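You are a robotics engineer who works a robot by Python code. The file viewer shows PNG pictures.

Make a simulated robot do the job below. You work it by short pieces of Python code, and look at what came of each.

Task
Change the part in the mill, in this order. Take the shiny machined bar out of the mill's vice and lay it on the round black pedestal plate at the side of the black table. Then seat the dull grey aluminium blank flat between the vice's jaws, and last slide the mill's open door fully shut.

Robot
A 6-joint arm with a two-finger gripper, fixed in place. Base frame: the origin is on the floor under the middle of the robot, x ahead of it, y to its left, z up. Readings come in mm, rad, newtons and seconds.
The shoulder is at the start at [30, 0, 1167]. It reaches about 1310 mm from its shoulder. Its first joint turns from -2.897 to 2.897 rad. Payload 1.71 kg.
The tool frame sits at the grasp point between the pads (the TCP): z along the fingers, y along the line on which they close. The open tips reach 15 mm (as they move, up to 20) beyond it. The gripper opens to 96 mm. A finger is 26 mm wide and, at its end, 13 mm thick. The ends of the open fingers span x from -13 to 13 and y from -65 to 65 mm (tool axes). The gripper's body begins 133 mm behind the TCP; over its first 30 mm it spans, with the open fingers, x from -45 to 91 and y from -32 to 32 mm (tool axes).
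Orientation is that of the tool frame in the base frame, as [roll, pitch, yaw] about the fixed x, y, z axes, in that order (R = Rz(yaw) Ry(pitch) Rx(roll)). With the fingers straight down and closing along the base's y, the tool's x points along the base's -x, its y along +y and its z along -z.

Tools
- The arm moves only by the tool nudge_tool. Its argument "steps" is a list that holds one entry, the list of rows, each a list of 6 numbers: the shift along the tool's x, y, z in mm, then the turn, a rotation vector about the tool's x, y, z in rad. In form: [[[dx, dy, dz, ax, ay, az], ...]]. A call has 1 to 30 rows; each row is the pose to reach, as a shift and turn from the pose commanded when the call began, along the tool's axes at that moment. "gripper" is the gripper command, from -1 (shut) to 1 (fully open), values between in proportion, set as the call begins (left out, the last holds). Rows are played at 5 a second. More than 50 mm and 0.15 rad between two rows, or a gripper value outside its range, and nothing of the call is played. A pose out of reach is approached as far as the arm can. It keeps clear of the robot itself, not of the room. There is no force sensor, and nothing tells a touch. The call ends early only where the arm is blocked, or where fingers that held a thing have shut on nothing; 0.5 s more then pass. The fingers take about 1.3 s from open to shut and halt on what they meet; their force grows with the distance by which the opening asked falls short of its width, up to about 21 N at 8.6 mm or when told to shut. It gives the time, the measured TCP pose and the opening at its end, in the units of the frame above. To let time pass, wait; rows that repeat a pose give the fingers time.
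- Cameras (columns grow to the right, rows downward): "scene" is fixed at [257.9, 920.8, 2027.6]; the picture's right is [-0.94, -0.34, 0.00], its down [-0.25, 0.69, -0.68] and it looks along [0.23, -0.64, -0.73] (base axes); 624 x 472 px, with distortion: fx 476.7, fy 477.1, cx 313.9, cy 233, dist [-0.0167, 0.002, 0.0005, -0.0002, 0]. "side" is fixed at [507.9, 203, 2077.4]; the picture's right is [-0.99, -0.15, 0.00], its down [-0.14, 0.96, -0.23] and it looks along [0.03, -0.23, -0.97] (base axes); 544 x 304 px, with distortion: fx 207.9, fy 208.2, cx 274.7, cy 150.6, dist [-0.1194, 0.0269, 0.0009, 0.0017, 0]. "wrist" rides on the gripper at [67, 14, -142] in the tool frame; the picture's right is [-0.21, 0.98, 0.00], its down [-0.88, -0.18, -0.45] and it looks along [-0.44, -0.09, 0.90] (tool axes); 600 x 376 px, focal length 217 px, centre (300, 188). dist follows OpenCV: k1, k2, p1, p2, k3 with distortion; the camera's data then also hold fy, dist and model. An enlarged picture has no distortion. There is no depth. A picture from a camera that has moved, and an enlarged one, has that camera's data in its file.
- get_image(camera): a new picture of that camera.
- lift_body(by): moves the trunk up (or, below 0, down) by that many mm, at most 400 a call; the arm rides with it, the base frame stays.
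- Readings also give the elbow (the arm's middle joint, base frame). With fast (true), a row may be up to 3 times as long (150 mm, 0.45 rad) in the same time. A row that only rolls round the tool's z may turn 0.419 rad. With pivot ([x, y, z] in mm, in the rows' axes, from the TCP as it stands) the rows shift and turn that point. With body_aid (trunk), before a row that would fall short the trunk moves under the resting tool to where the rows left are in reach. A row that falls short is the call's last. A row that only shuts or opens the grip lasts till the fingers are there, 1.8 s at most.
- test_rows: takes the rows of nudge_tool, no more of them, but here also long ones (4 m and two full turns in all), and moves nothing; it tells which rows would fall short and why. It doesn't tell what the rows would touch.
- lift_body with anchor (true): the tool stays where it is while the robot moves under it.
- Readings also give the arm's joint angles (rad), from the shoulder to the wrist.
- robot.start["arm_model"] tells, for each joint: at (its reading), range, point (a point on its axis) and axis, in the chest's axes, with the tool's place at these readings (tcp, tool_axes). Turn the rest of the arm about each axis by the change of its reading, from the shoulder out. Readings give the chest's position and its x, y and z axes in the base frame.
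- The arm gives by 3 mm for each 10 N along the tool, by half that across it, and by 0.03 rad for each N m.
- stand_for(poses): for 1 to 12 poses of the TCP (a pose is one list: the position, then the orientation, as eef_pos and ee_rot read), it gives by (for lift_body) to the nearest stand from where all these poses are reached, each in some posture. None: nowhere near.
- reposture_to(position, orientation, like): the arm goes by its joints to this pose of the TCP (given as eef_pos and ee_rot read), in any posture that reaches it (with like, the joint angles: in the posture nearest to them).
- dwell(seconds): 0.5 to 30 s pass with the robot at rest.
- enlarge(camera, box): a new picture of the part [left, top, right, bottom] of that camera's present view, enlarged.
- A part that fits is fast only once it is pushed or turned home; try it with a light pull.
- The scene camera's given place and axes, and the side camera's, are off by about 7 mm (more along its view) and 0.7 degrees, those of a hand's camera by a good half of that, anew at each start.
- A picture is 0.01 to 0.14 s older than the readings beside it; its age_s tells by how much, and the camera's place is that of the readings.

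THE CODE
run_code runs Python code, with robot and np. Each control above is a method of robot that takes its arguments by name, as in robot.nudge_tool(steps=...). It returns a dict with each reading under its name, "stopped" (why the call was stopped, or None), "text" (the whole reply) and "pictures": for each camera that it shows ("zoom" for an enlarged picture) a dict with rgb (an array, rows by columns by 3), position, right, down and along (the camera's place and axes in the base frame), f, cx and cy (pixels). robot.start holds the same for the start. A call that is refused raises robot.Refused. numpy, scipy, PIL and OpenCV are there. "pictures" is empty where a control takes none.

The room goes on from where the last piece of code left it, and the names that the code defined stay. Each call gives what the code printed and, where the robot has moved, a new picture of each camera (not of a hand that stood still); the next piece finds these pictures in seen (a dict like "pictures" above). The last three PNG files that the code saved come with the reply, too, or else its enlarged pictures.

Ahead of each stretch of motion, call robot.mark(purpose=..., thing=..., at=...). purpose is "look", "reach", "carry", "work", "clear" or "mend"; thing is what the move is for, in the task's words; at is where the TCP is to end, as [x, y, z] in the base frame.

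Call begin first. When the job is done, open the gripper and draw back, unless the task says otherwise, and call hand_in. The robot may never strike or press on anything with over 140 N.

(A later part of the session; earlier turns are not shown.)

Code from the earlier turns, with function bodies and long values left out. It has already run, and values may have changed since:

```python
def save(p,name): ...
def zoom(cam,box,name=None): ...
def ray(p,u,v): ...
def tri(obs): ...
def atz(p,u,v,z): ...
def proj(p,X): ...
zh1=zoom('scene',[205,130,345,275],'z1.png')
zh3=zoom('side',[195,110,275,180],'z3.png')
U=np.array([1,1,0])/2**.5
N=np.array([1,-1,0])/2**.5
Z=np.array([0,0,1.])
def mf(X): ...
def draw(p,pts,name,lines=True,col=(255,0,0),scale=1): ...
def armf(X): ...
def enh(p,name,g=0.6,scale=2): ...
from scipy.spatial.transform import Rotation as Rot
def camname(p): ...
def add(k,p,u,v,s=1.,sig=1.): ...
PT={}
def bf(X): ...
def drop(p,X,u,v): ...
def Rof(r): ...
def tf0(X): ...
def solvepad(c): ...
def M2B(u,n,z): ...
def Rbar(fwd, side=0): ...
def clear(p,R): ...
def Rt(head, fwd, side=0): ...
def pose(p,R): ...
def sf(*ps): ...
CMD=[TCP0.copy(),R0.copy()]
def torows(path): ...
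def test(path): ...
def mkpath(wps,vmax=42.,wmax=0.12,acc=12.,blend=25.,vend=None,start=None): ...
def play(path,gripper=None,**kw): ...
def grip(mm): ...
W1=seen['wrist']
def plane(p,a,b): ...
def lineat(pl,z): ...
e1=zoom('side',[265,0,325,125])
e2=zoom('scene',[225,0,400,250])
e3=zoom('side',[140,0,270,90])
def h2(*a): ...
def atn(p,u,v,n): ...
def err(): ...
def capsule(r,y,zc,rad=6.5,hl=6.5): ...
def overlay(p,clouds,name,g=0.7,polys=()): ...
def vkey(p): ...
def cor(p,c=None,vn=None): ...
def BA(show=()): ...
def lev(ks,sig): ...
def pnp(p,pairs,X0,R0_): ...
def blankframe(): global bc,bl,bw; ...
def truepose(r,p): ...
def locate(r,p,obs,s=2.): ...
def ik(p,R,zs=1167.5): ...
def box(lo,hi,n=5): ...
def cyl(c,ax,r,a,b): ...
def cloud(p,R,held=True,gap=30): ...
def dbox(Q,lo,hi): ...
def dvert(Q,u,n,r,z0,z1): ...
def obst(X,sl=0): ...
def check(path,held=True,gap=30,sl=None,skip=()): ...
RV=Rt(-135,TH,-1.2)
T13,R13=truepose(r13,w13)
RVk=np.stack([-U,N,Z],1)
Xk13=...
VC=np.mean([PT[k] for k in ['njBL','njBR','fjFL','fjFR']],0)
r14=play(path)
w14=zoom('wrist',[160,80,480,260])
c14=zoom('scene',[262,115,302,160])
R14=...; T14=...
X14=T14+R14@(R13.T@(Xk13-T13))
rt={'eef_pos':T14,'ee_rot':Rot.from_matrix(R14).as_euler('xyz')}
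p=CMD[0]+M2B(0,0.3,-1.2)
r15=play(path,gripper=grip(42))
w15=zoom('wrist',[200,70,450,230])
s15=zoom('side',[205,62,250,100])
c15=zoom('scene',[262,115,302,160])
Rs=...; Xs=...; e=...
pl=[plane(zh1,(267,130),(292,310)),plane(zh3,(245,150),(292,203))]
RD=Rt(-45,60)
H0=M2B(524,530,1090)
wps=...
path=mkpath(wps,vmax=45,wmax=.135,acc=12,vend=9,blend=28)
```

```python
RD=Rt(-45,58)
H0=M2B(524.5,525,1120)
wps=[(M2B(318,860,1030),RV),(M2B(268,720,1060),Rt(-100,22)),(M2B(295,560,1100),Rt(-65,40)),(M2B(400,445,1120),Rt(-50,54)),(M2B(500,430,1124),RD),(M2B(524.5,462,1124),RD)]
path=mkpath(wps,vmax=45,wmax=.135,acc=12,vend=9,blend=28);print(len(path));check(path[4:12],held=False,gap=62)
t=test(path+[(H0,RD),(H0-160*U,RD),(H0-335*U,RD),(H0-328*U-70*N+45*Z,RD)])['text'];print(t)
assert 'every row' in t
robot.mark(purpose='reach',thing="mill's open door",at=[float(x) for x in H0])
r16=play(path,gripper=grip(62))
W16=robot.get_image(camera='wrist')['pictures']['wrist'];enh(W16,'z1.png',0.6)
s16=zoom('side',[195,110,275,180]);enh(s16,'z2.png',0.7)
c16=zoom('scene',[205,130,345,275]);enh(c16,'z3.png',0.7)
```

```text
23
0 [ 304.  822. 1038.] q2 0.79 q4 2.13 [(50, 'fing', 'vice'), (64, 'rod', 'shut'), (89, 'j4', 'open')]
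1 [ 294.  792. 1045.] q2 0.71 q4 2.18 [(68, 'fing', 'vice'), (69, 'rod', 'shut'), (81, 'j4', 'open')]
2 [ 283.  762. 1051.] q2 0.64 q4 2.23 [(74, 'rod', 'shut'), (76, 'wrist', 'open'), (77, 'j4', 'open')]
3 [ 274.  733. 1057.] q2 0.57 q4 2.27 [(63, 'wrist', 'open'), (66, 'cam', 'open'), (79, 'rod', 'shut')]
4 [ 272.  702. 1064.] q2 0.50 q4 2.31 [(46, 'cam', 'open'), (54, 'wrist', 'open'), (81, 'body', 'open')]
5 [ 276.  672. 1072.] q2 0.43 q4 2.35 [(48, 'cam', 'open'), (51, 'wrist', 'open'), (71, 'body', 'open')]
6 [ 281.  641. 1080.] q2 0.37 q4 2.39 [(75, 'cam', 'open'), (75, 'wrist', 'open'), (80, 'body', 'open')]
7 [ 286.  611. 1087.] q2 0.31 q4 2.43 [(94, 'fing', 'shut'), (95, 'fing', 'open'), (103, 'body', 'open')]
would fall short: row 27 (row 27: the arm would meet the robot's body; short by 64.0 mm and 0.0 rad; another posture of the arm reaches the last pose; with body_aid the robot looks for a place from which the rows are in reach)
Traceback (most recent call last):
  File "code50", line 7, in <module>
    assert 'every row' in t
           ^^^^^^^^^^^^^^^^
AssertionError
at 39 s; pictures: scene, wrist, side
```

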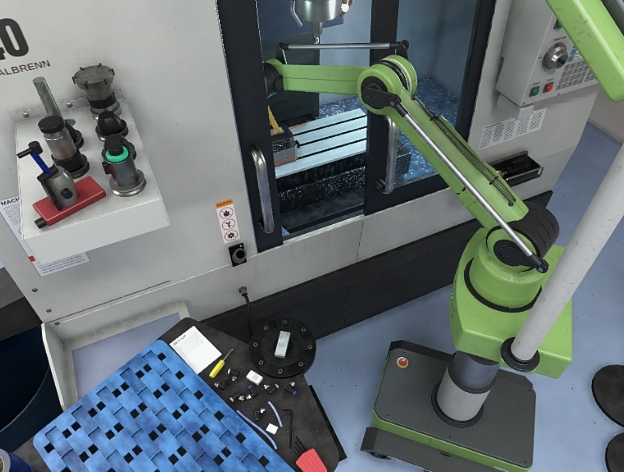

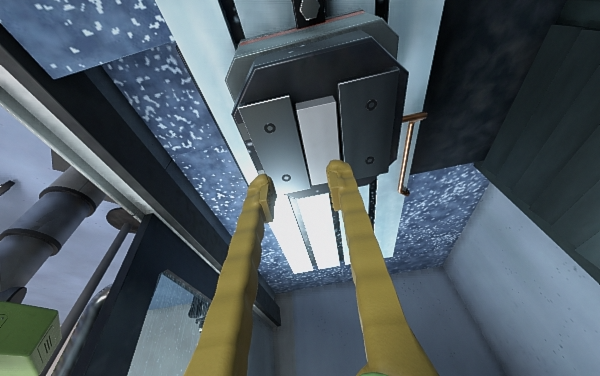

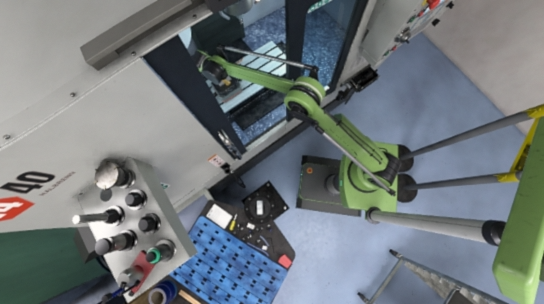

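```python
RD=Rt(-45,45)
H0=M2B(524.5,524,1100)
wps=[(M2B(318,860,1030),RV),(M2B(268,720,1055),Rt(-100,22)),(M2B(295,560,1090),Rt(-65,35)),(M2B(400,445,1110),Rt(-50,43)),(M2B(500,430,1112),RD),(M2B(524.5,462,1110),RD)]
path=mkpath(wps,vmax=45,wmax=.135,acc=12,vend=9,blend=28);print(len(path));check(path[4:],held=False,gap=62)
t=test(path+[(H0,RD),(H0-160*U,RD),(H0-345*U,RD),(H0-326*U-95*N,Rt(-45,25))])['text'];print(t)
assert 'every row' in t
robot.mark(purpose='reach',thing="mill's open door",at=[float(x) for x in H0])
r16=play(path,gripper=grip(62))
W16=robot.get_image(camera='wrist')['pictures']['wrist'];enh(W16,'z1.png',0.6)
s16=zoom('side',[195,110,275,180]);enh(s16,'z2.png',0.7)
s16v=zoom('side',[211,70,239,94]);enh(s16v,'z3.png',0.7)
```

```text
23
0 [ 305.  824. 1036.] q2 0.79 q4 2.13 [(48, 'fing', 'vice'), (64, 'rod', 'shut'), (89, 'j4', 'open')]
1 [ 295.  794. 1042.] q2 0.72 q4 2.18 [(65, 'fing', 'vice'), (69, 'rod', 'shut'), (82, 'j4', 'open')]
2 [ 284.  765. 1047.] q2 0.65 q4 2.23 [(73, 'rod', 'shut'), (77, 'j4', 'open'), (78, 'wrist', 'open')]
3 [ 275.  735. 1052.] q2 0.58 q4 2.28 [(65, 'wrist', 'open'), (67, 'cam', 'open'), (78, 'rod', 'shut')]
4 [ 272.  705. 1058.] q2 0.51 q4 2.32 [(48, 'cam', 'open'), (56, 'wrist', 'open'), (84, 'body', 'open')]
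5 [ 276.  673. 1065.] q2 0.45 q4 2.36 [(49, 'cam', 'open'), (54, 'wrist', 'open'), (74, 'body', 'open')]
6 [ 281.  641. 1072.] q2 0.38 q4 2.39 [(73, 'wrist', 'open'), (75, 'cam', 'open'), (81, 'body', 'open')]
7 [ 287.  610. 1079.] q2 0.32 q4 2.42 [(94, 'fing', 'shut'), (97, 'fing', 'open'), (104, 'body', 'open')]
8 [ 294.  578. 1086.] q2 0.26 q4 2.45 [(101, 'fing', 'shut'), (109, 'fing', 'open'), (123, 'body', 'open')]
9 [ 310.  546. 1092.] q2 0.21 q4 2.47 [(107, 'fing', 'open'), (122, 'fing', 'shut'), (127, 'body', 'open')]
10 [ 337.  515. 1098.] q2 0.18 q4 2.48 [(90, 'fing', 'open'), (119, 'fing', 'hOpen'), (124, 'fing', 'hOpenStub')]
11 [ 365.  483. 1103.] q2 0.16 q4 2.49 [(88, 'fing', 'open'), (97, 'fing', 'hOpen'), (115, 'fing', 'hOpenStub')]
12 [ 396.  456. 1108.] q2 0.16 q4 2.49 [(76, 'fing', 'hOpen'), (104, 'fing', 'open'), (110, 'fing', 'hOpenStub')]
13 [ 434.  441. 1111.] q2 0.18 q4 2.49 [(59, 'fing', 'hOpen'), (104, 'fing', 'hOpenStub'), (119, 'fing', 'open')]
14 [ 470.  436. 1111.] q2 0.23 q4 2.48 [(54, 'fing', 'hOpen'), (105, 'fing', 'hOpenStub'), (123, 'fing', 'panel')]
15 [ 496.  441. 1111.] q2 0.26 q4 2.47 [(50, 'fing', 'hOpen'), (102, 'fing', 'hOpenStub'), (113, 'fing', 'panel')]
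16 [ 512.  451. 1111.] q2 0.29 q4 2.46 [(42, 'fing', 'hOpen'), (97, 'fing', 'hOpenStub'), (102, 'fing', 'panel')]
17 [ 521.  459. 1110.] q2 0.31 q4 2.45 [(32, 'fing', 'hOpen'), (93, 'fing', 'hOpenStub'), (94, 'fing', 'panel')]
18 [ 524.  462. 1110.] q2 0.32 q4 2.45 [(29, 'fing', 'hOpen'), (91, 'fing', 'hOpenStub'), (91, 'fing', 'panel')]
would fall short: row 27 (row 27: the arm would meet the robot's body; short by 78.0 mm and 0.314 rad; the last pose is in reach with the trunk moved by -50.0 mm; with body_aid the robot looks for a place from which the rows are in reach)
Traceback (most recent call last):
  File "code51", line 7, in <module>
    assert 'every row' in t
           ^^^^^^^^^^^^^^^^
AssertionError
at 39 s; pictures: scene, wrist, side
```

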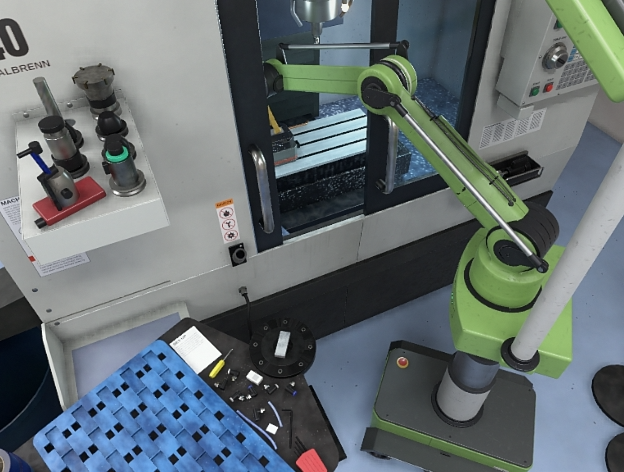

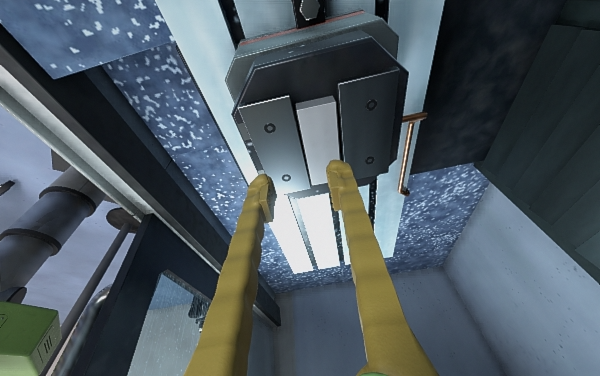

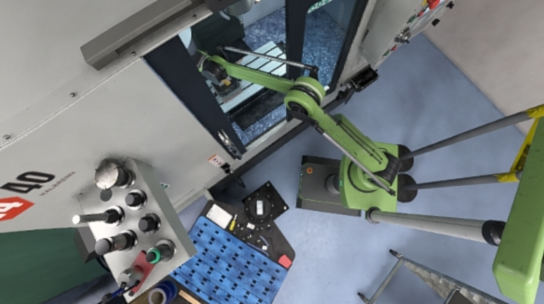

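```python
RD=Rt(-45,45)
H0=M2B(524.3,522,1055)
wps=[(M2B(318,860,1028),RV),(M2B(268,720,1045),Rt(-100,22)),(M2B(295,560,1060),Rt(-65,35)),(M2B(400,445,1065),Rt(-50,43)),(M2B(500,428,1065),RD),(M2B(524.3,460,1062),RD)]
path=mkpath(wps,vmax=45,wmax=.135,acc=12,vend=9,blend=28);print(len(path));check(path[4:],held=False,gap=62)
t=test(path+[(H0,RD),(H0-160*U,RD),(H0-345*U,RD),(H0-326*U-75*N,RD)])['text'];print(t)
assert 'every row' in t
robot.mark(purpose='reach',thing="mill's open door",at=[float(x) for x in H0])
r16=play(path,gripper=grip(62))
W16=robot.get_image(camera='wrist')['pictures']['wrist'];enh(W16,'z1.png',0.6)
s16=zoom('side',[195,110,275,180]);enh(s16,'z2.png',0.7)
s16v=zoom('side',[211,70,239,94]);enh(s16v,'z3.png',0.7)
```

```text
22
0 [ 303.  817. 1033.] q2 0.78 q4 2.15 [(46, 'fing', 'vice'), (65, 'rod', 'shut'), (87, 'j4', 'open')]
1 [ 292.  786. 1037.] q2 0.71 q4 2.21 [(67, 'fing', 'vice'), (70, 'rod', 'shut'), (80, 'j4', 'open')]
2 [ 281.  756. 1041.] q2 0.64 q4 2.26 [(73, 'wrist', 'open'), (74, 'rod', 'shut'), (77, 'cam', 'open')]
3 [ 273.  724. 1044.] q2 0.57 q4 2.31 [(61, 'wrist', 'open'), (62, 'cam', 'open'), (81, 'rod', 'shut')]
4 [ 273.  692. 1048.] q2 0.51 q4 2.36 [(47, 'cam', 'open'), (55, 'wrist', 'open'), (77, 'body', 'open')]
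5 [ 278.  659. 1051.] q2 0.44 q4 2.41 [(58, 'cam', 'open'), (58, 'wrist', 'open'), (73, 'body', 'open')]
6 [ 284.  626. 1054.] q2 0.39 q4 2.46 [(89, 'wrist', 'open'), (90, 'cam', 'open'), (92, 'body', 'open')]
7 [ 290.  593. 1057.] q2 0.33 q4 2.50 [(97, 'fing', 'shut'), (103, 'fing', 'open'), (114, 'body', 'open')]
8 [ 301.  559. 1060.] q2 0.29 q4 2.54 [(109, 'fing', 'open'), (110, 'fing', 'shut'), (124, 'body', 'open')]
9 [ 326.  526. 1061.] q2 0.26 q4 2.57 [(95, 'fing', 'open'), (125, 'fing', 'hOpen'), (130, 'body', 'open')]
10 [ 356.  493. 1063.] q2 0.25 q4 2.60 [(83, 'fing', 'open'), (104, 'fing', 'hOpen'), (128, 'fing', 'hOpenStub')]
11 [ 388.  462. 1064.] q2 0.25 q4 2.62 [(79, 'fing', 'hOpen'), (95, 'fing', 'open'), (132, 'fing', 'hOpenStub')]
12 [ 425.  442. 1065.] q2 0.28 q4 2.62 [(60, 'fing', 'hOpen'), (113, 'fing', 'open'), (133, 'fing', 'hOpenStub')]
13 [ 465.  435. 1065.] q2 0.32 q4 2.61 [(51, 'fing', 'hOpen'), (122, 'fing', 'open'), (122, 'fing', 'panel')]
14 [ 493.  438. 1064.] q2 0.35 q4 2.59 [(49, 'fing', 'hOpen'), (112, 'fing', 'panel'), (121, 'fing', 'open')]
15 [ 511.  448. 1063.] q2 0.38 q4 2.58 [(41, 'fing', 'hOpen'), (101, 'fing', 'panel'), (111, 'fing', 'open')]
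16 [ 521.  456. 1062.] q2 0.40 q4 2.57 [(31, 'fing', 'hOpen'), (92, 'fing', 'panel'), (102, 'fing', 'open')]
17 [ 524.  460. 1062.] q2 0.41 q4 2.57 [(27, 'fing', 'hOpen'), (89, 'fing', 'panel'), (99, 'fing', 'open')]
every row is in reach
clock: 43.5
eef_pos: [697.3, 42.4, 1064.9]
ee_rot: [3.141, 0.783, 2.357]
finger_gap: 61.5
joint angles: [-0.312, 0.38, 0.0, 2.534, -0.735, 1.234, 1.236]
elbow: [204.1, 57.2, 1634.7]
joints allow a turn about the tool's z of: [1.745, -4.189]
trunk travel left (down, up): [-334.0, 56.0]
chest position: [18.3, 1.2, 1166.3]
chest axes: [[0.9999, 0.0, -0.0158], [0.0, 1.0, 0.0], [0.0158, 0.0, 0.9999]]
stopped None err [ 1.295 -3.067  2.9  ] [-0.001  0.002 -0.001] mf [ 523.047  463.084 1064.9  ]
at 43 s; pictures: scene, wrist, side, z1.png, z2.png, z3.png
```

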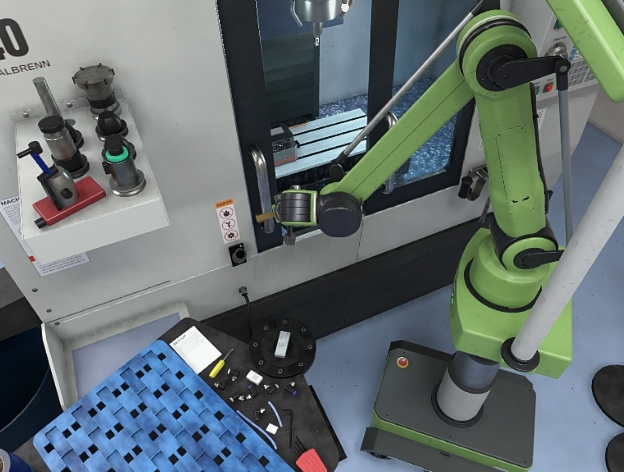

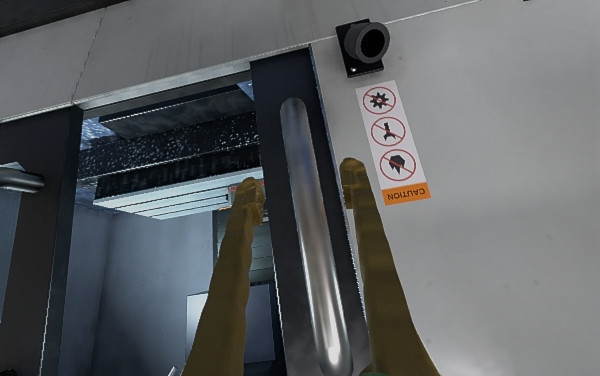

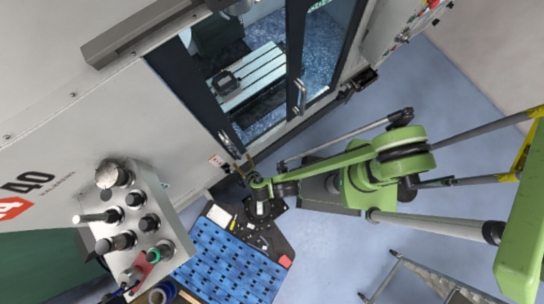

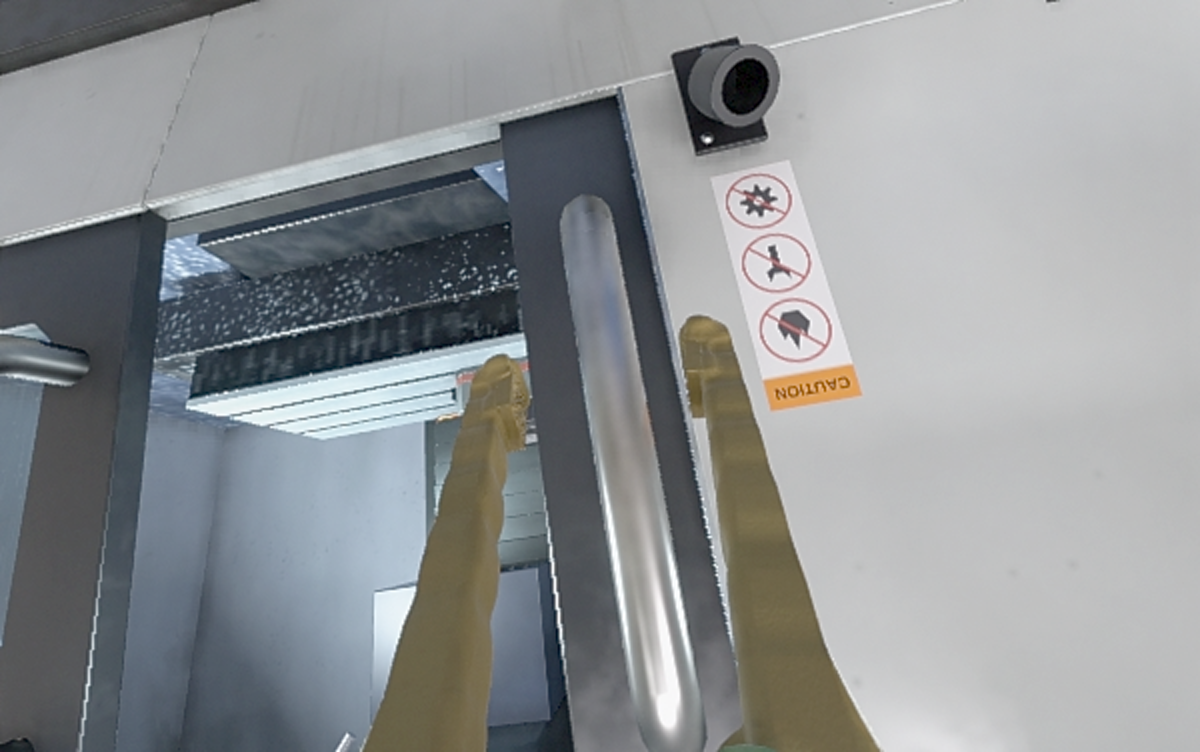

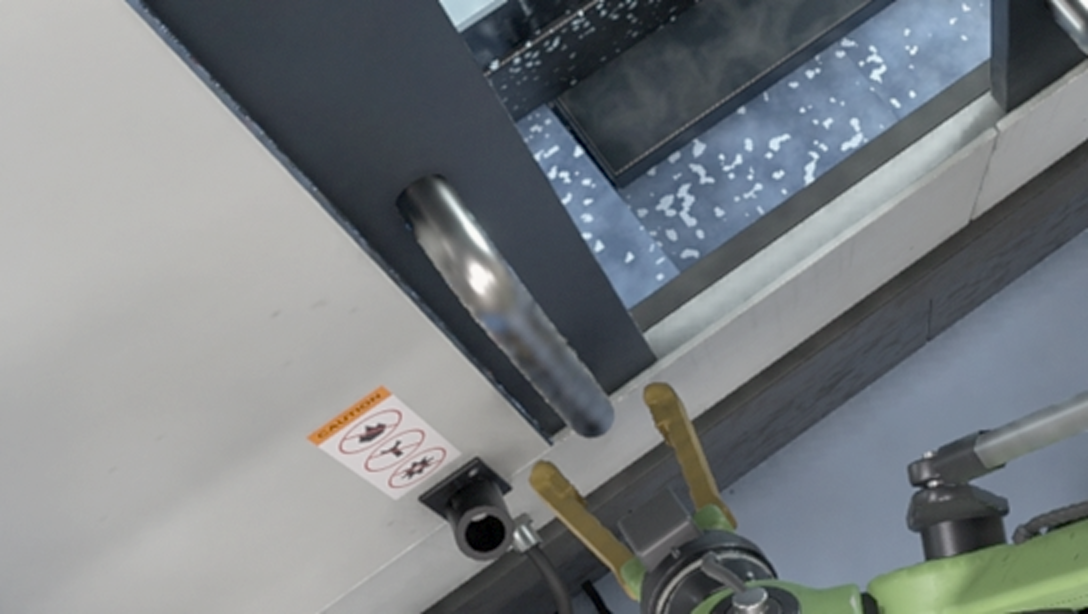

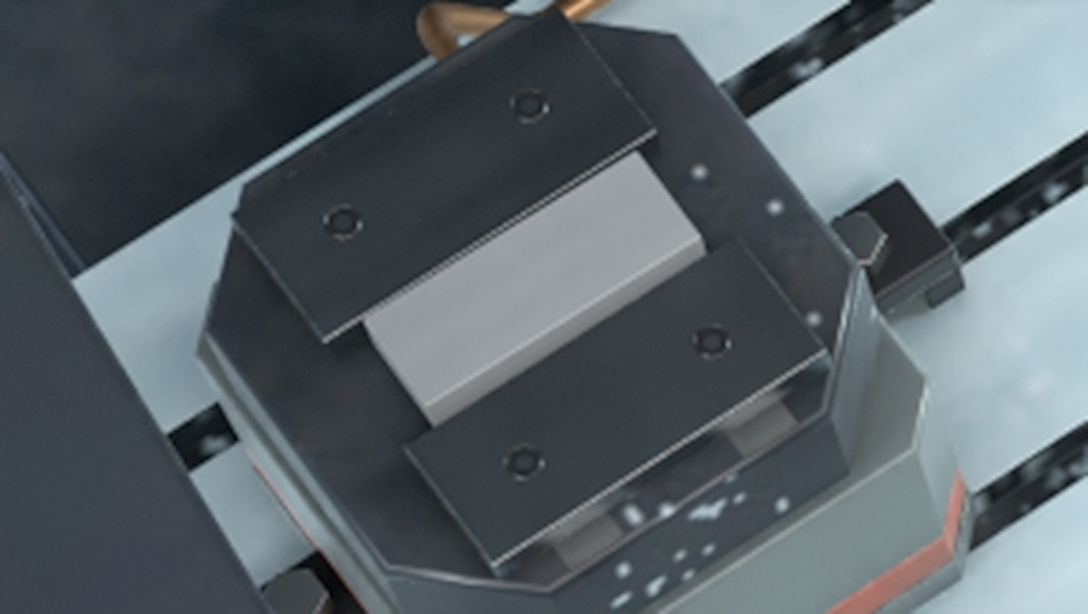

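```python
for k,a in dict(stTL=(862,394),stTR=(771,411),stBR=(711,178),stBL=(789,160),openLL=(617,94),doorBR=(499,124),seamT=(145,204)).items(): add(k,W16,*a,2,.8)
BA(['stTL','stTR','stBR','stBL','openLL','doorBR','seamT'])
pl=[plane(zh1,(267,130),(292,310)),plane(zh3,(245,150),(292,203)),plane(W16,(589/2,240/2),(660/2,670/2))]
for z in (980,1055,1170):
    X=lineat(pl,z);print(mf(X),[round(n@X-c,1) for n,c in pl])
HX=lineat(pl,1055)
edges={'shut front':[plane(W1,*h2((163,0),(200,745))),plane(e1,*h2((515,0),(505,590))),plane(e2,*h2((861,0),(826,805))),plane(W16,*h2((142,215),(80,745)))],
'open front':[plane(W1,*h2((833,0),(1028,745))),plane(e3,*h2((398,252),(584,553))),plane(e2,*h2((409,0),(513,915))),plane(W16,*h2((500,130),(573,745)))]}
for k,pl_ in edges.items():
    for z in (900,1100,1300):
        X=lineat(pl_,z);print(k,mf(X),[round(n@X-c,1) for n,c in pl_])
for a,b in (('sNR','sNL'),('njFR','njFL'),('fjFR','fjFL'),('openLL','seamT')):
    d=mf(PT[a]-PT[b]);print(np.degrees(np.arctan2(d[1],d[0])))
```

```text
(np.float64(447.1), np.float64(196.8), np.float64(1439.4)) [-0.019  0.585 -0.156 -0.001 -0.001 -0.001]
(np.float64(543.7), np.float64(-43.1), np.float64(1161.4)) [ 0.402 -0.858 -0.096  0.    -0.001  0.   ]
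(np.float64(578.3), np.float64(429.8), np.float64(869.5)) [-0.124  0.598 -0.064  0.001 -0.002 -0.002]
(np.float64(580.0), np.float64(418.1), np.float64(827.8)) [ 0.539 -0.011  0.367 -0.001 -0.     0.001]
(np.float64(581.0), np.float64(418.9), np.float64(874.2)) [ 0.593  0.686 -0.333  0.001 -0.001  0.   ]
(np.float64(602.7), np.float64(158.2), np.float64(1117.3)) [-0.234 -0.264  0.361  0.001  0.001  0.001]
(np.float64(661.4), np.float64(563.1), np.float64(928.7)) [-0.803 -0.515 -0.537  0.001  0.002  0.002]
(np.float64(779.4), np.float64(-287.8), np.float64(1094.8)) [ 0.717 -0.166 -0.227  0.001  0.001 -0.001]
(np.float64(801.4), np.float64(-305.6), np.float64(1100.6)) [-0.307 -1.089  0.083  0.     0.001 -0.001]
(np.float64(820.0), np.float64(-321.2), np.float64(1043.3)) [-0.194  1.223  0.041 -0.001  0.     0.001]
(np.float64(990.2), np.float64(-363.2), np.float64(1127.5)) [-0.481  0.097  0.523 -0.002  0.002  0.001]
stTL [ 872.7   62.5 1063.6] [ 661.3  572.9 1063.6] [1.  0.7 1.3] [1.8, 0.6, 0.7, 0.5]
stTR [ 835.9   26.  1064.1] [ 609.5  572.7 1064.1] [1.  0.8 1.3] [0.8, 0.2, 0.6, 0.1]
stBR [827.1  35.3 900.7] [609.9 559.9 900.7] [1.2 1.  1.9] [1.0, 0.9, 0.3, 0.2]
stBL [862.4  73.3 902.1] [661.6 558.  902.1] [1.2 0.9 1.8] [1.4, 1.6, 0.8, 0.2]
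openLL [786.7   5.8 811.3] [560.4 552.2 811.3] [1.4 1.4 2.8] [1.6, 1.6, 0.7, 1.3]
doorBR [724.3 -66.7 805.6] [465.  559.3 805.6] [1.2 1.9 2.9] [0.1, 0.6, 0.2]
seamT [ 502.4 -283.1  804.4] [155.1 555.5 804.4] [0.7 1.9 2.4] [1.3, 0.5, 0.5, 0.6]
{'scene': [3.3354, -4.613, 9.6185, -0.0017, 0.0023, 0.0028], 'side': [2.1859, -2.9055, 1.0477, -0.001, -0.0025, -0.0011], 'wrist': [-0.58, -3.6546, -1.695, 0.0036, 0.0007, -0.001]} 103.59132901969058 [0.521 0.88  0.683 0.001 0.001 0.001]
[523.497 516.281 980.   ] [np.float64(0.1), np.float64(0.1), np.float64(0.2)]
[ 524.015  520.594 1055.   ] [np.float64(-0.2), np.float64(-0.3), np.float64(-0.5)]
[ 524.81   527.206 1170.   ] [np.float64(-0.7), np.float64(-0.8), np.float64(-1.4)]
shut front [138.286 574.764 900.   ] [np.float64(-0.6), np.float64(-1.3), np.float64(0.8), np.float64(0.0)]
shut front [ 138.377  592.715 1100.   ] [np.float64(-0.6), np.float64(-0.6), np.float64(0.3), np.float64(0.3)]
shut front [ 138.467  610.665 1300.   ] [np.float64(-0.7), np.float64(0.2), np.float64(-0.3), np.float64(0.6)]
open front [463.321 569.238 900.   ] [np.float64(1.1), np.float64(3.9), np.float64(-1.5), np.float64(1.6)]
open front [ 463.141  588.936 1100.   ] [np.float64(0.8), np.float64(2.8), np.float64(-1.2), np.float64(1.0)]
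open front [ 462.961  608.634 1300.   ] [np.float64(0.5), np.float64(1.7), np.float64(-0.9), np.float64(0.4)]
-0.43126553925715405
-0.2749650651203019
-0.44711265451314997
-0.46499541412493134
at 43 s; pictures: none, as the robot has not moved
```

```python
H0=M2B(524.0,522.5,1055)
e0=err()*0.7
path=mkpath([(H0-e0,RD)],vmax=25,acc=10,vend=6)
r17=play(path)
r18=play([(CMD[0],RD)]*2,gripper=-1)
w18=zoom('wrist',[200,110,400,260]);enh(w18,'z1.png',0.6)
s18=zoom('side',[205,120,265,170]);enh(s18,'z2.png',0.7)
```

```text
clock: 45.0
eef_pos: [738.4, 1.4, 1054.4]
ee_rot: [3.141, 0.783, 2.357]
finger_gap: 61.5
joint angles: [-0.223, 0.438, 0.0, 2.527, -0.709, 1.173, 1.162]
elbow: [236.4, 45.6, 1617.4]
joints allow a turn about the tool's z of: [1.745, -4.014]
trunk travel left (down, up): [-334.0, 56.0]
chest position: [18.3, 1.2, 1166.3]
chest axes: [[0.9999, 0.0, -0.0159], [0.0, 1.0, 0.0], [0.0159, 0.0, 0.9999]]
stopped None err [-0.681 -1.808  1.43 ] [-0.001  0.002 -0.001] mf [ 523.118  521.138 1054.4  ]
clock: 46.3
eef_pos: [737.9, 1.3, 1054.8]
ee_rot: [-3.139, 0.781, 2.358]
finger_gap: 28.4
joint angles: [-0.222, 0.436, 0.0, 2.524, -0.705, 1.175, 1.159]
elbow: [234.4, 47.2, 1617.8]
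joints allow a turn about the tool's z of: [1.745, -4.014]
trunk travel left (down, up): [-334.0, 56.0]
chest position: [18.1, 1.3, 1166.3]
chest axes: [[0.9999, 0.0, -0.0157], [0.0, 1.0, -0.0001], [0.0157, 0.0001, 0.9999]]
stopped None err [-1.181 -1.908  1.83 ] [ 0.001  0.004 -0.001] mf [ 522.693  520.855 1054.8  ]
at 46 s; pictures: scene, wrist, side, z1.png, z2.png
```

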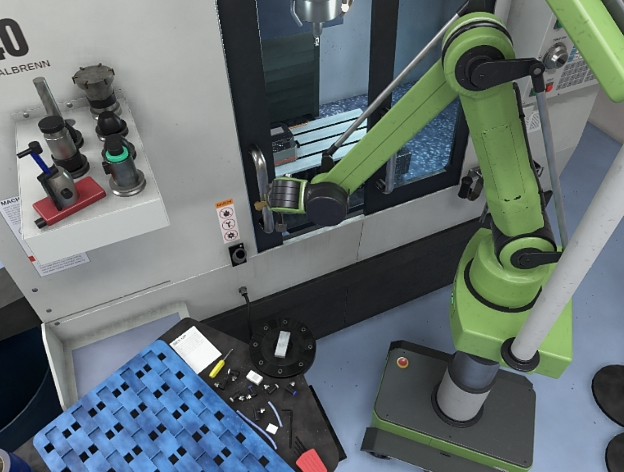

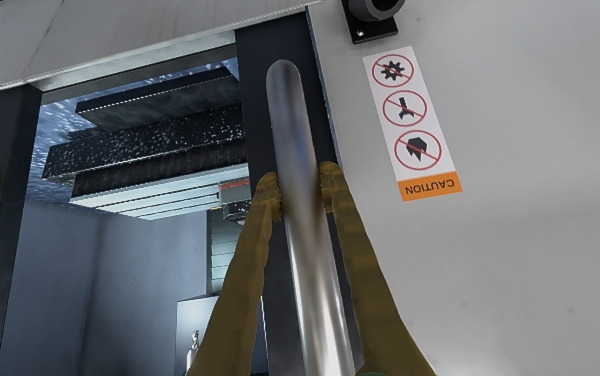

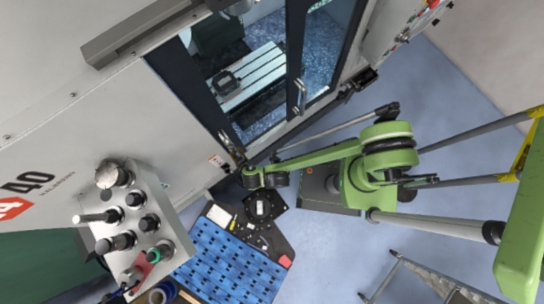

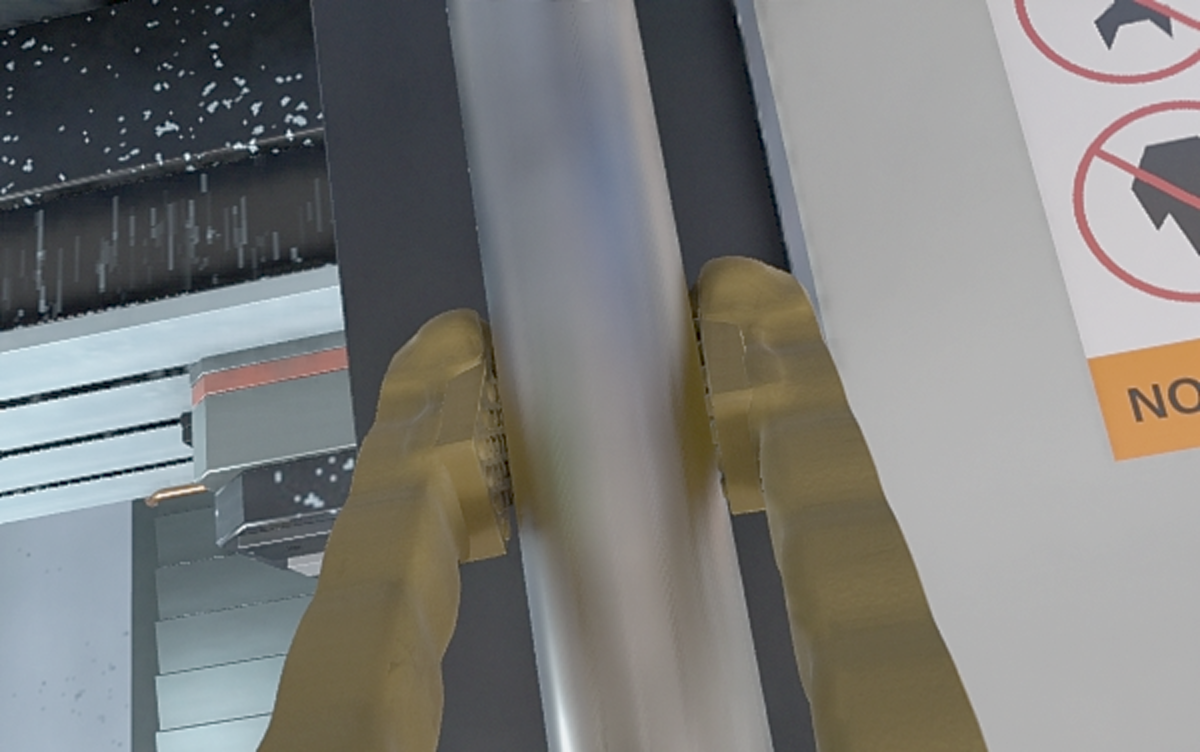

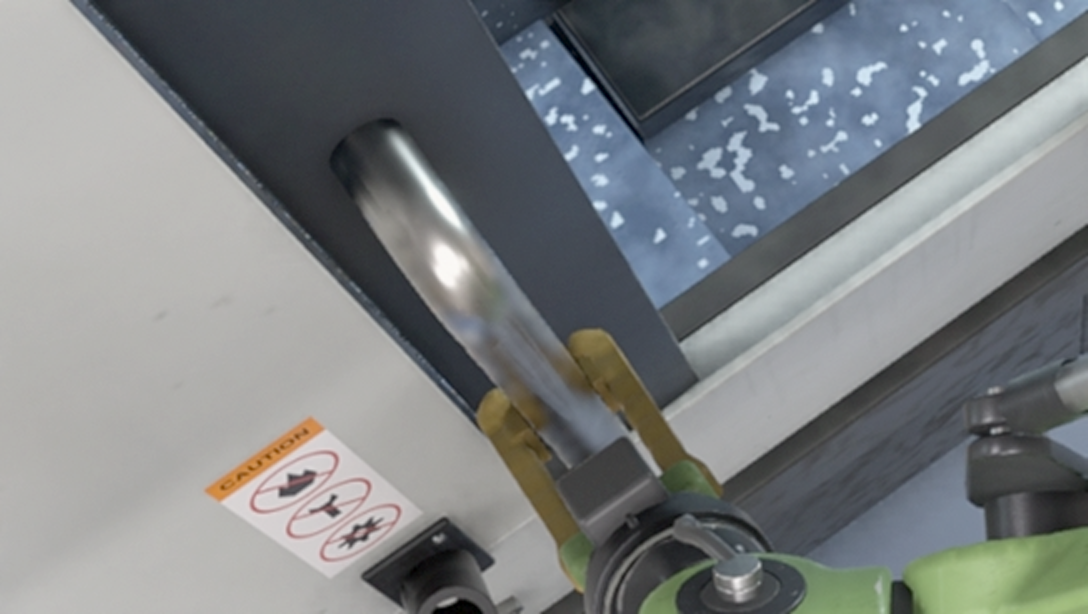

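```python
SD=-U*np.cos(np.radians(.4))+N*np.sin(np.radians(.4))
D0=CMD[0].copy()
robot.mark(purpose='work',thing="mill's open door",at=[float(x) for x in H0+325*SD])
path=mkpath([(D0+295*SD,RD)],vmax=24,acc=4,vend=4);print(len(path))
r19=play(path)
W19=robot.get_image(camera='wrist')['pictures']['wrist'];enh(W19,'z1.png',0.55)
s19=zoom('side',[250,50,330,135]);enh(s19,'z2.png',0.6)
c19=zoom('scene',[310,100,420,230]);enh(c19,'z3.png',0.6)
```

```text
18
clock: 50.2
eef_pos: [531.4, -205.1, 1054.2]
ee_rot: [3.138, 0.785, 2.36]
finger_gap: 27.9
joint angles: [0.223, 0.155, 0.0, 2.723, -0.485, 0.913, 0.73]
elbow: [104.7, -17.4, 1661.9]
joints allow a turn about the tool's z of: [2.269, -3.665]
trunk travel left (down, up): [-334.0, 56.0]
chest position: [18.0, 0.7, 1165.2]
chest axes: [[0.9999, 0.0, -0.0157], [0.0, 1.0, -0.0006], [0.0157, 0.0006, 0.9999]]
stopped None err [-0.546  1.74   1.23 ] [-0.006  0.    -0.003] mf [ 230.729  520.784 1054.2  ]
at 50 s; pictures: scene, wrist, side, z1.png, z2.png, z3.png
```

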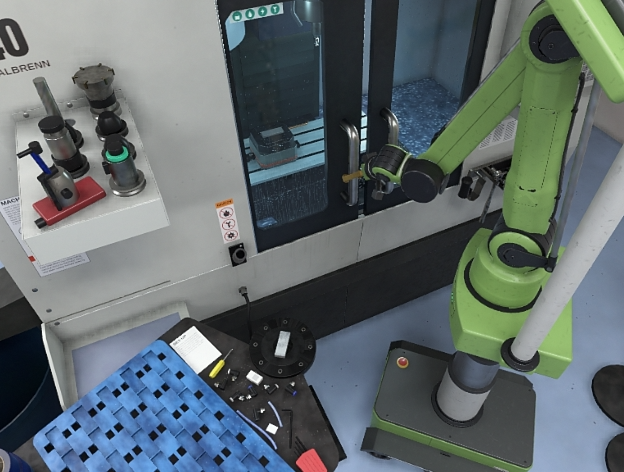

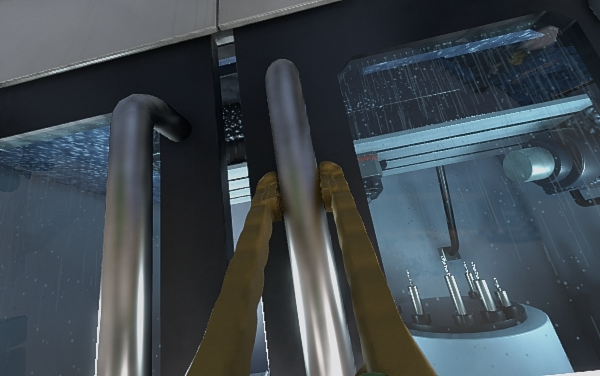

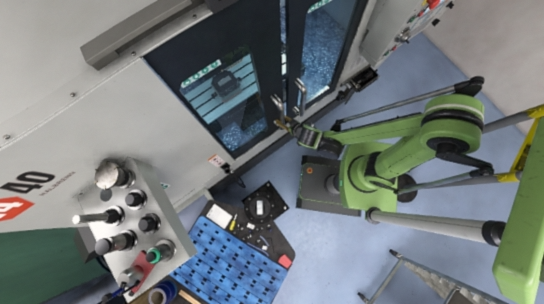

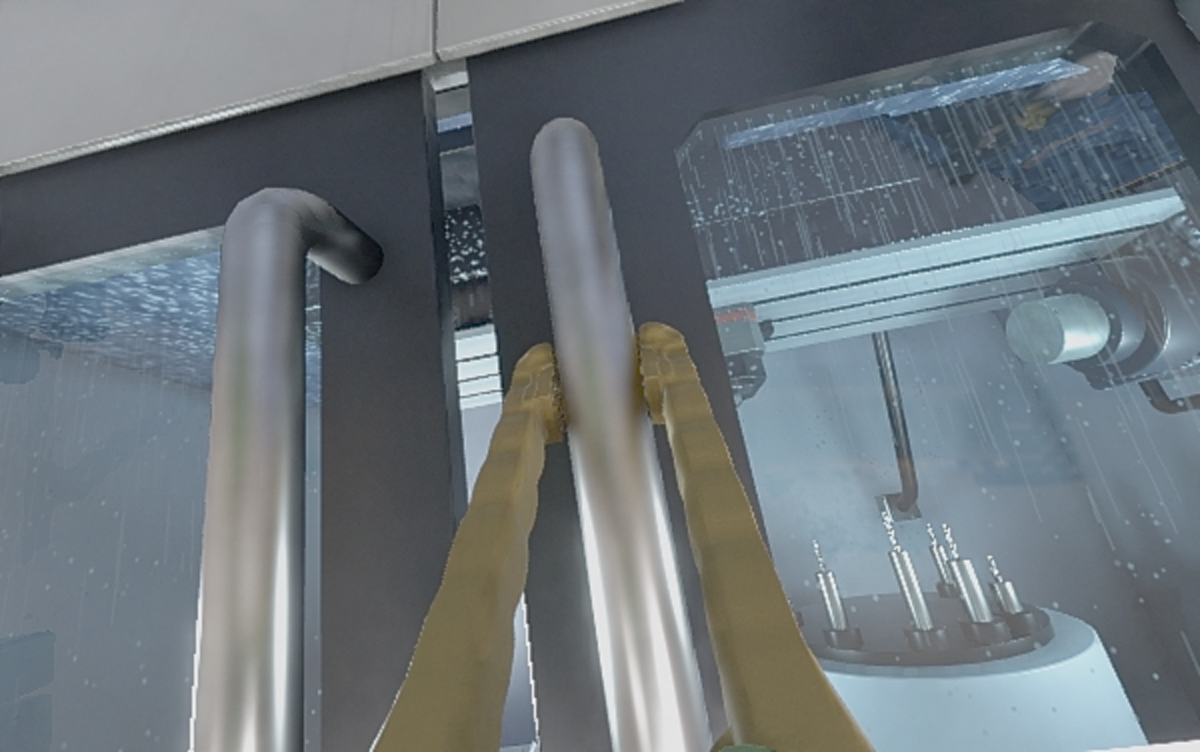

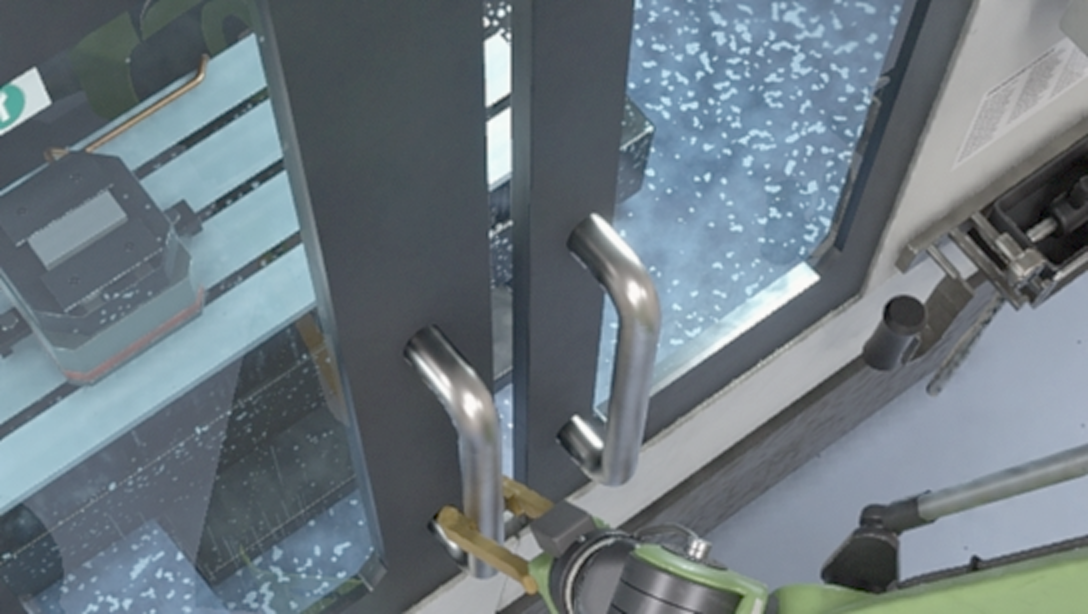

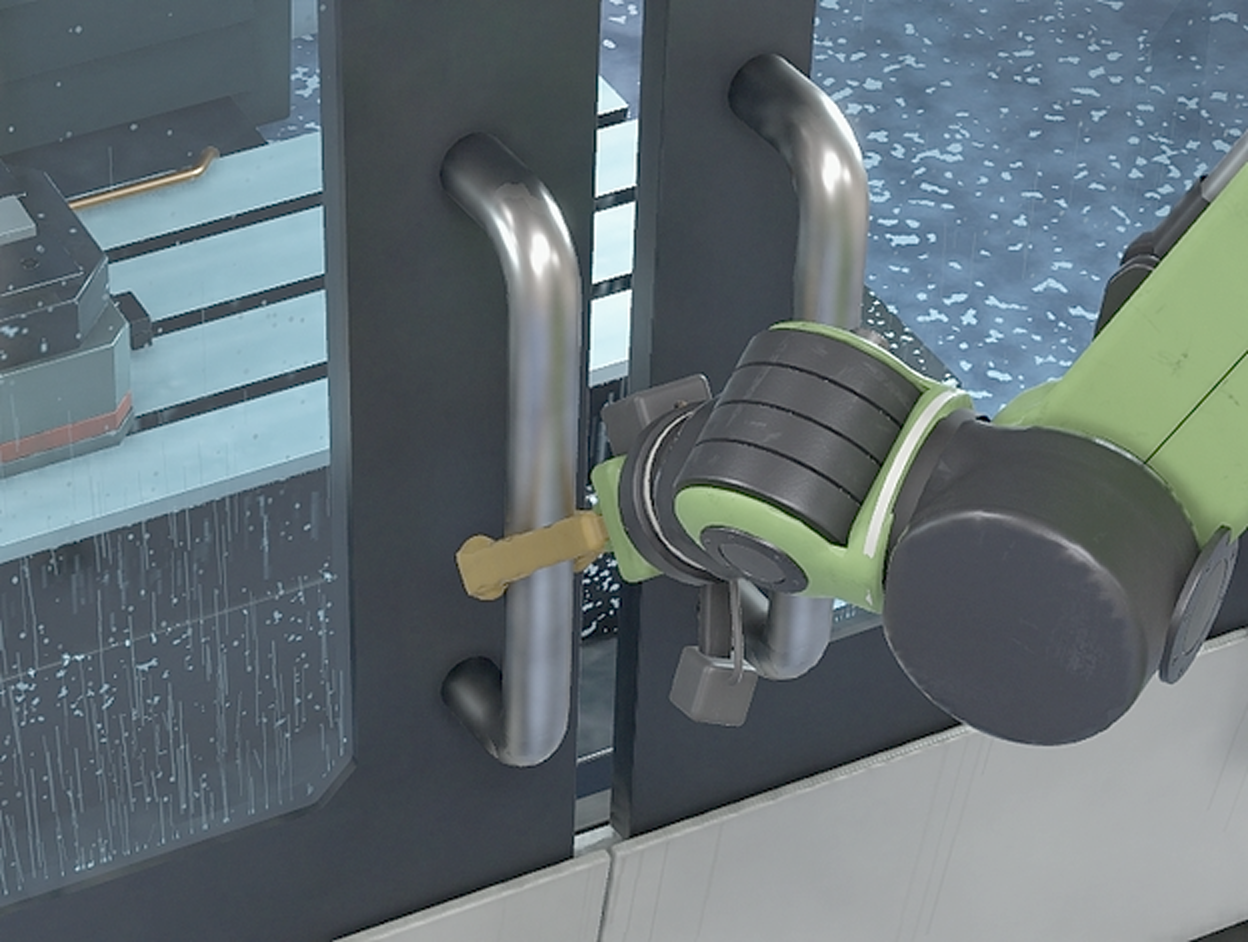

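```python
def ondoor(p,u,v):
    o,d=ray(cor(p),u,v);nn=N-0.089*Z;c=574.5-0.089*900
    return mf(o+d*(c-o@nn)/(d@nn))
gs=[]
for p,a,b in [(W19,(489,280),(438,290)),(c19,(597,100),(661,80)),(c19,(574,840),(630,820)),(s19,(488,180),(531,155))]:
    A_,B_=ondoor(p,a[0]/2,a[1]/2),ondoor(p,b[0]/2,b[1]/2);gs.append(A_[0]-B_[0]);print(A_,B_,gs[-1])
g=float(np.median(gs));assert 25<g<38
path=mkpath([(CMD[0]+(g+2.0)*SD,RD)],vmax=9,acc=4,vend=1.5);print(len(path))
r20=play(path)
w20=zoom('wrist',[170,10,330,200]);enh(w20,'z1.png',0.5)
s20=zoom('side',[250,50,330,135]);enh(s20,'z2.png',0.6)
c20=zoom('scene',[310,100,420,230]);enh(c20,'z3.png',0.6)
```

```text
[171.281 580.018 962.001] [140.222 579.971 961.469] 31.058998859558756
[ 171.352  602.481 1214.395] [ 140.824  602.589 1215.603] 30.527788535879267
[170.659 566.499 810.096] [138.902 566.55  810.673] 31.757239753368395
[ 170.265  611.196 1312.313] [ 137.9    610.925 1309.268] 32.36562522075553
8
clock: 52.0
eef_pos: [513.3, -224.5, 1053.8]
ee_rot: [3.138, 0.785, 2.362]
finger_gap: 27.9
joint angles: [0.291, 0.134, 0.0, 2.731, -0.435, 0.881, 0.651]
elbow: [92.5, -20.3, 1662.4]
joints allow a turn about the tool's z of: [2.269, -3.665]
trunk travel left (down, up): [-334.0, 56.0]
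chest position: [19.5, 1.6, 1166.5]
chest axes: [[0.9999, 0.0, -0.0168], [0.0, 1.0, -0.0013], [0.0168, 0.0013, 0.9999]]
stopped None err [4.812 6.128 0.83 ] [-0.008  0.    -0.004] mf [ 204.212  521.703 1053.8  ]
at 52 s; pictures: scene, wrist, side, z1.png, z2.png, z3.png
```

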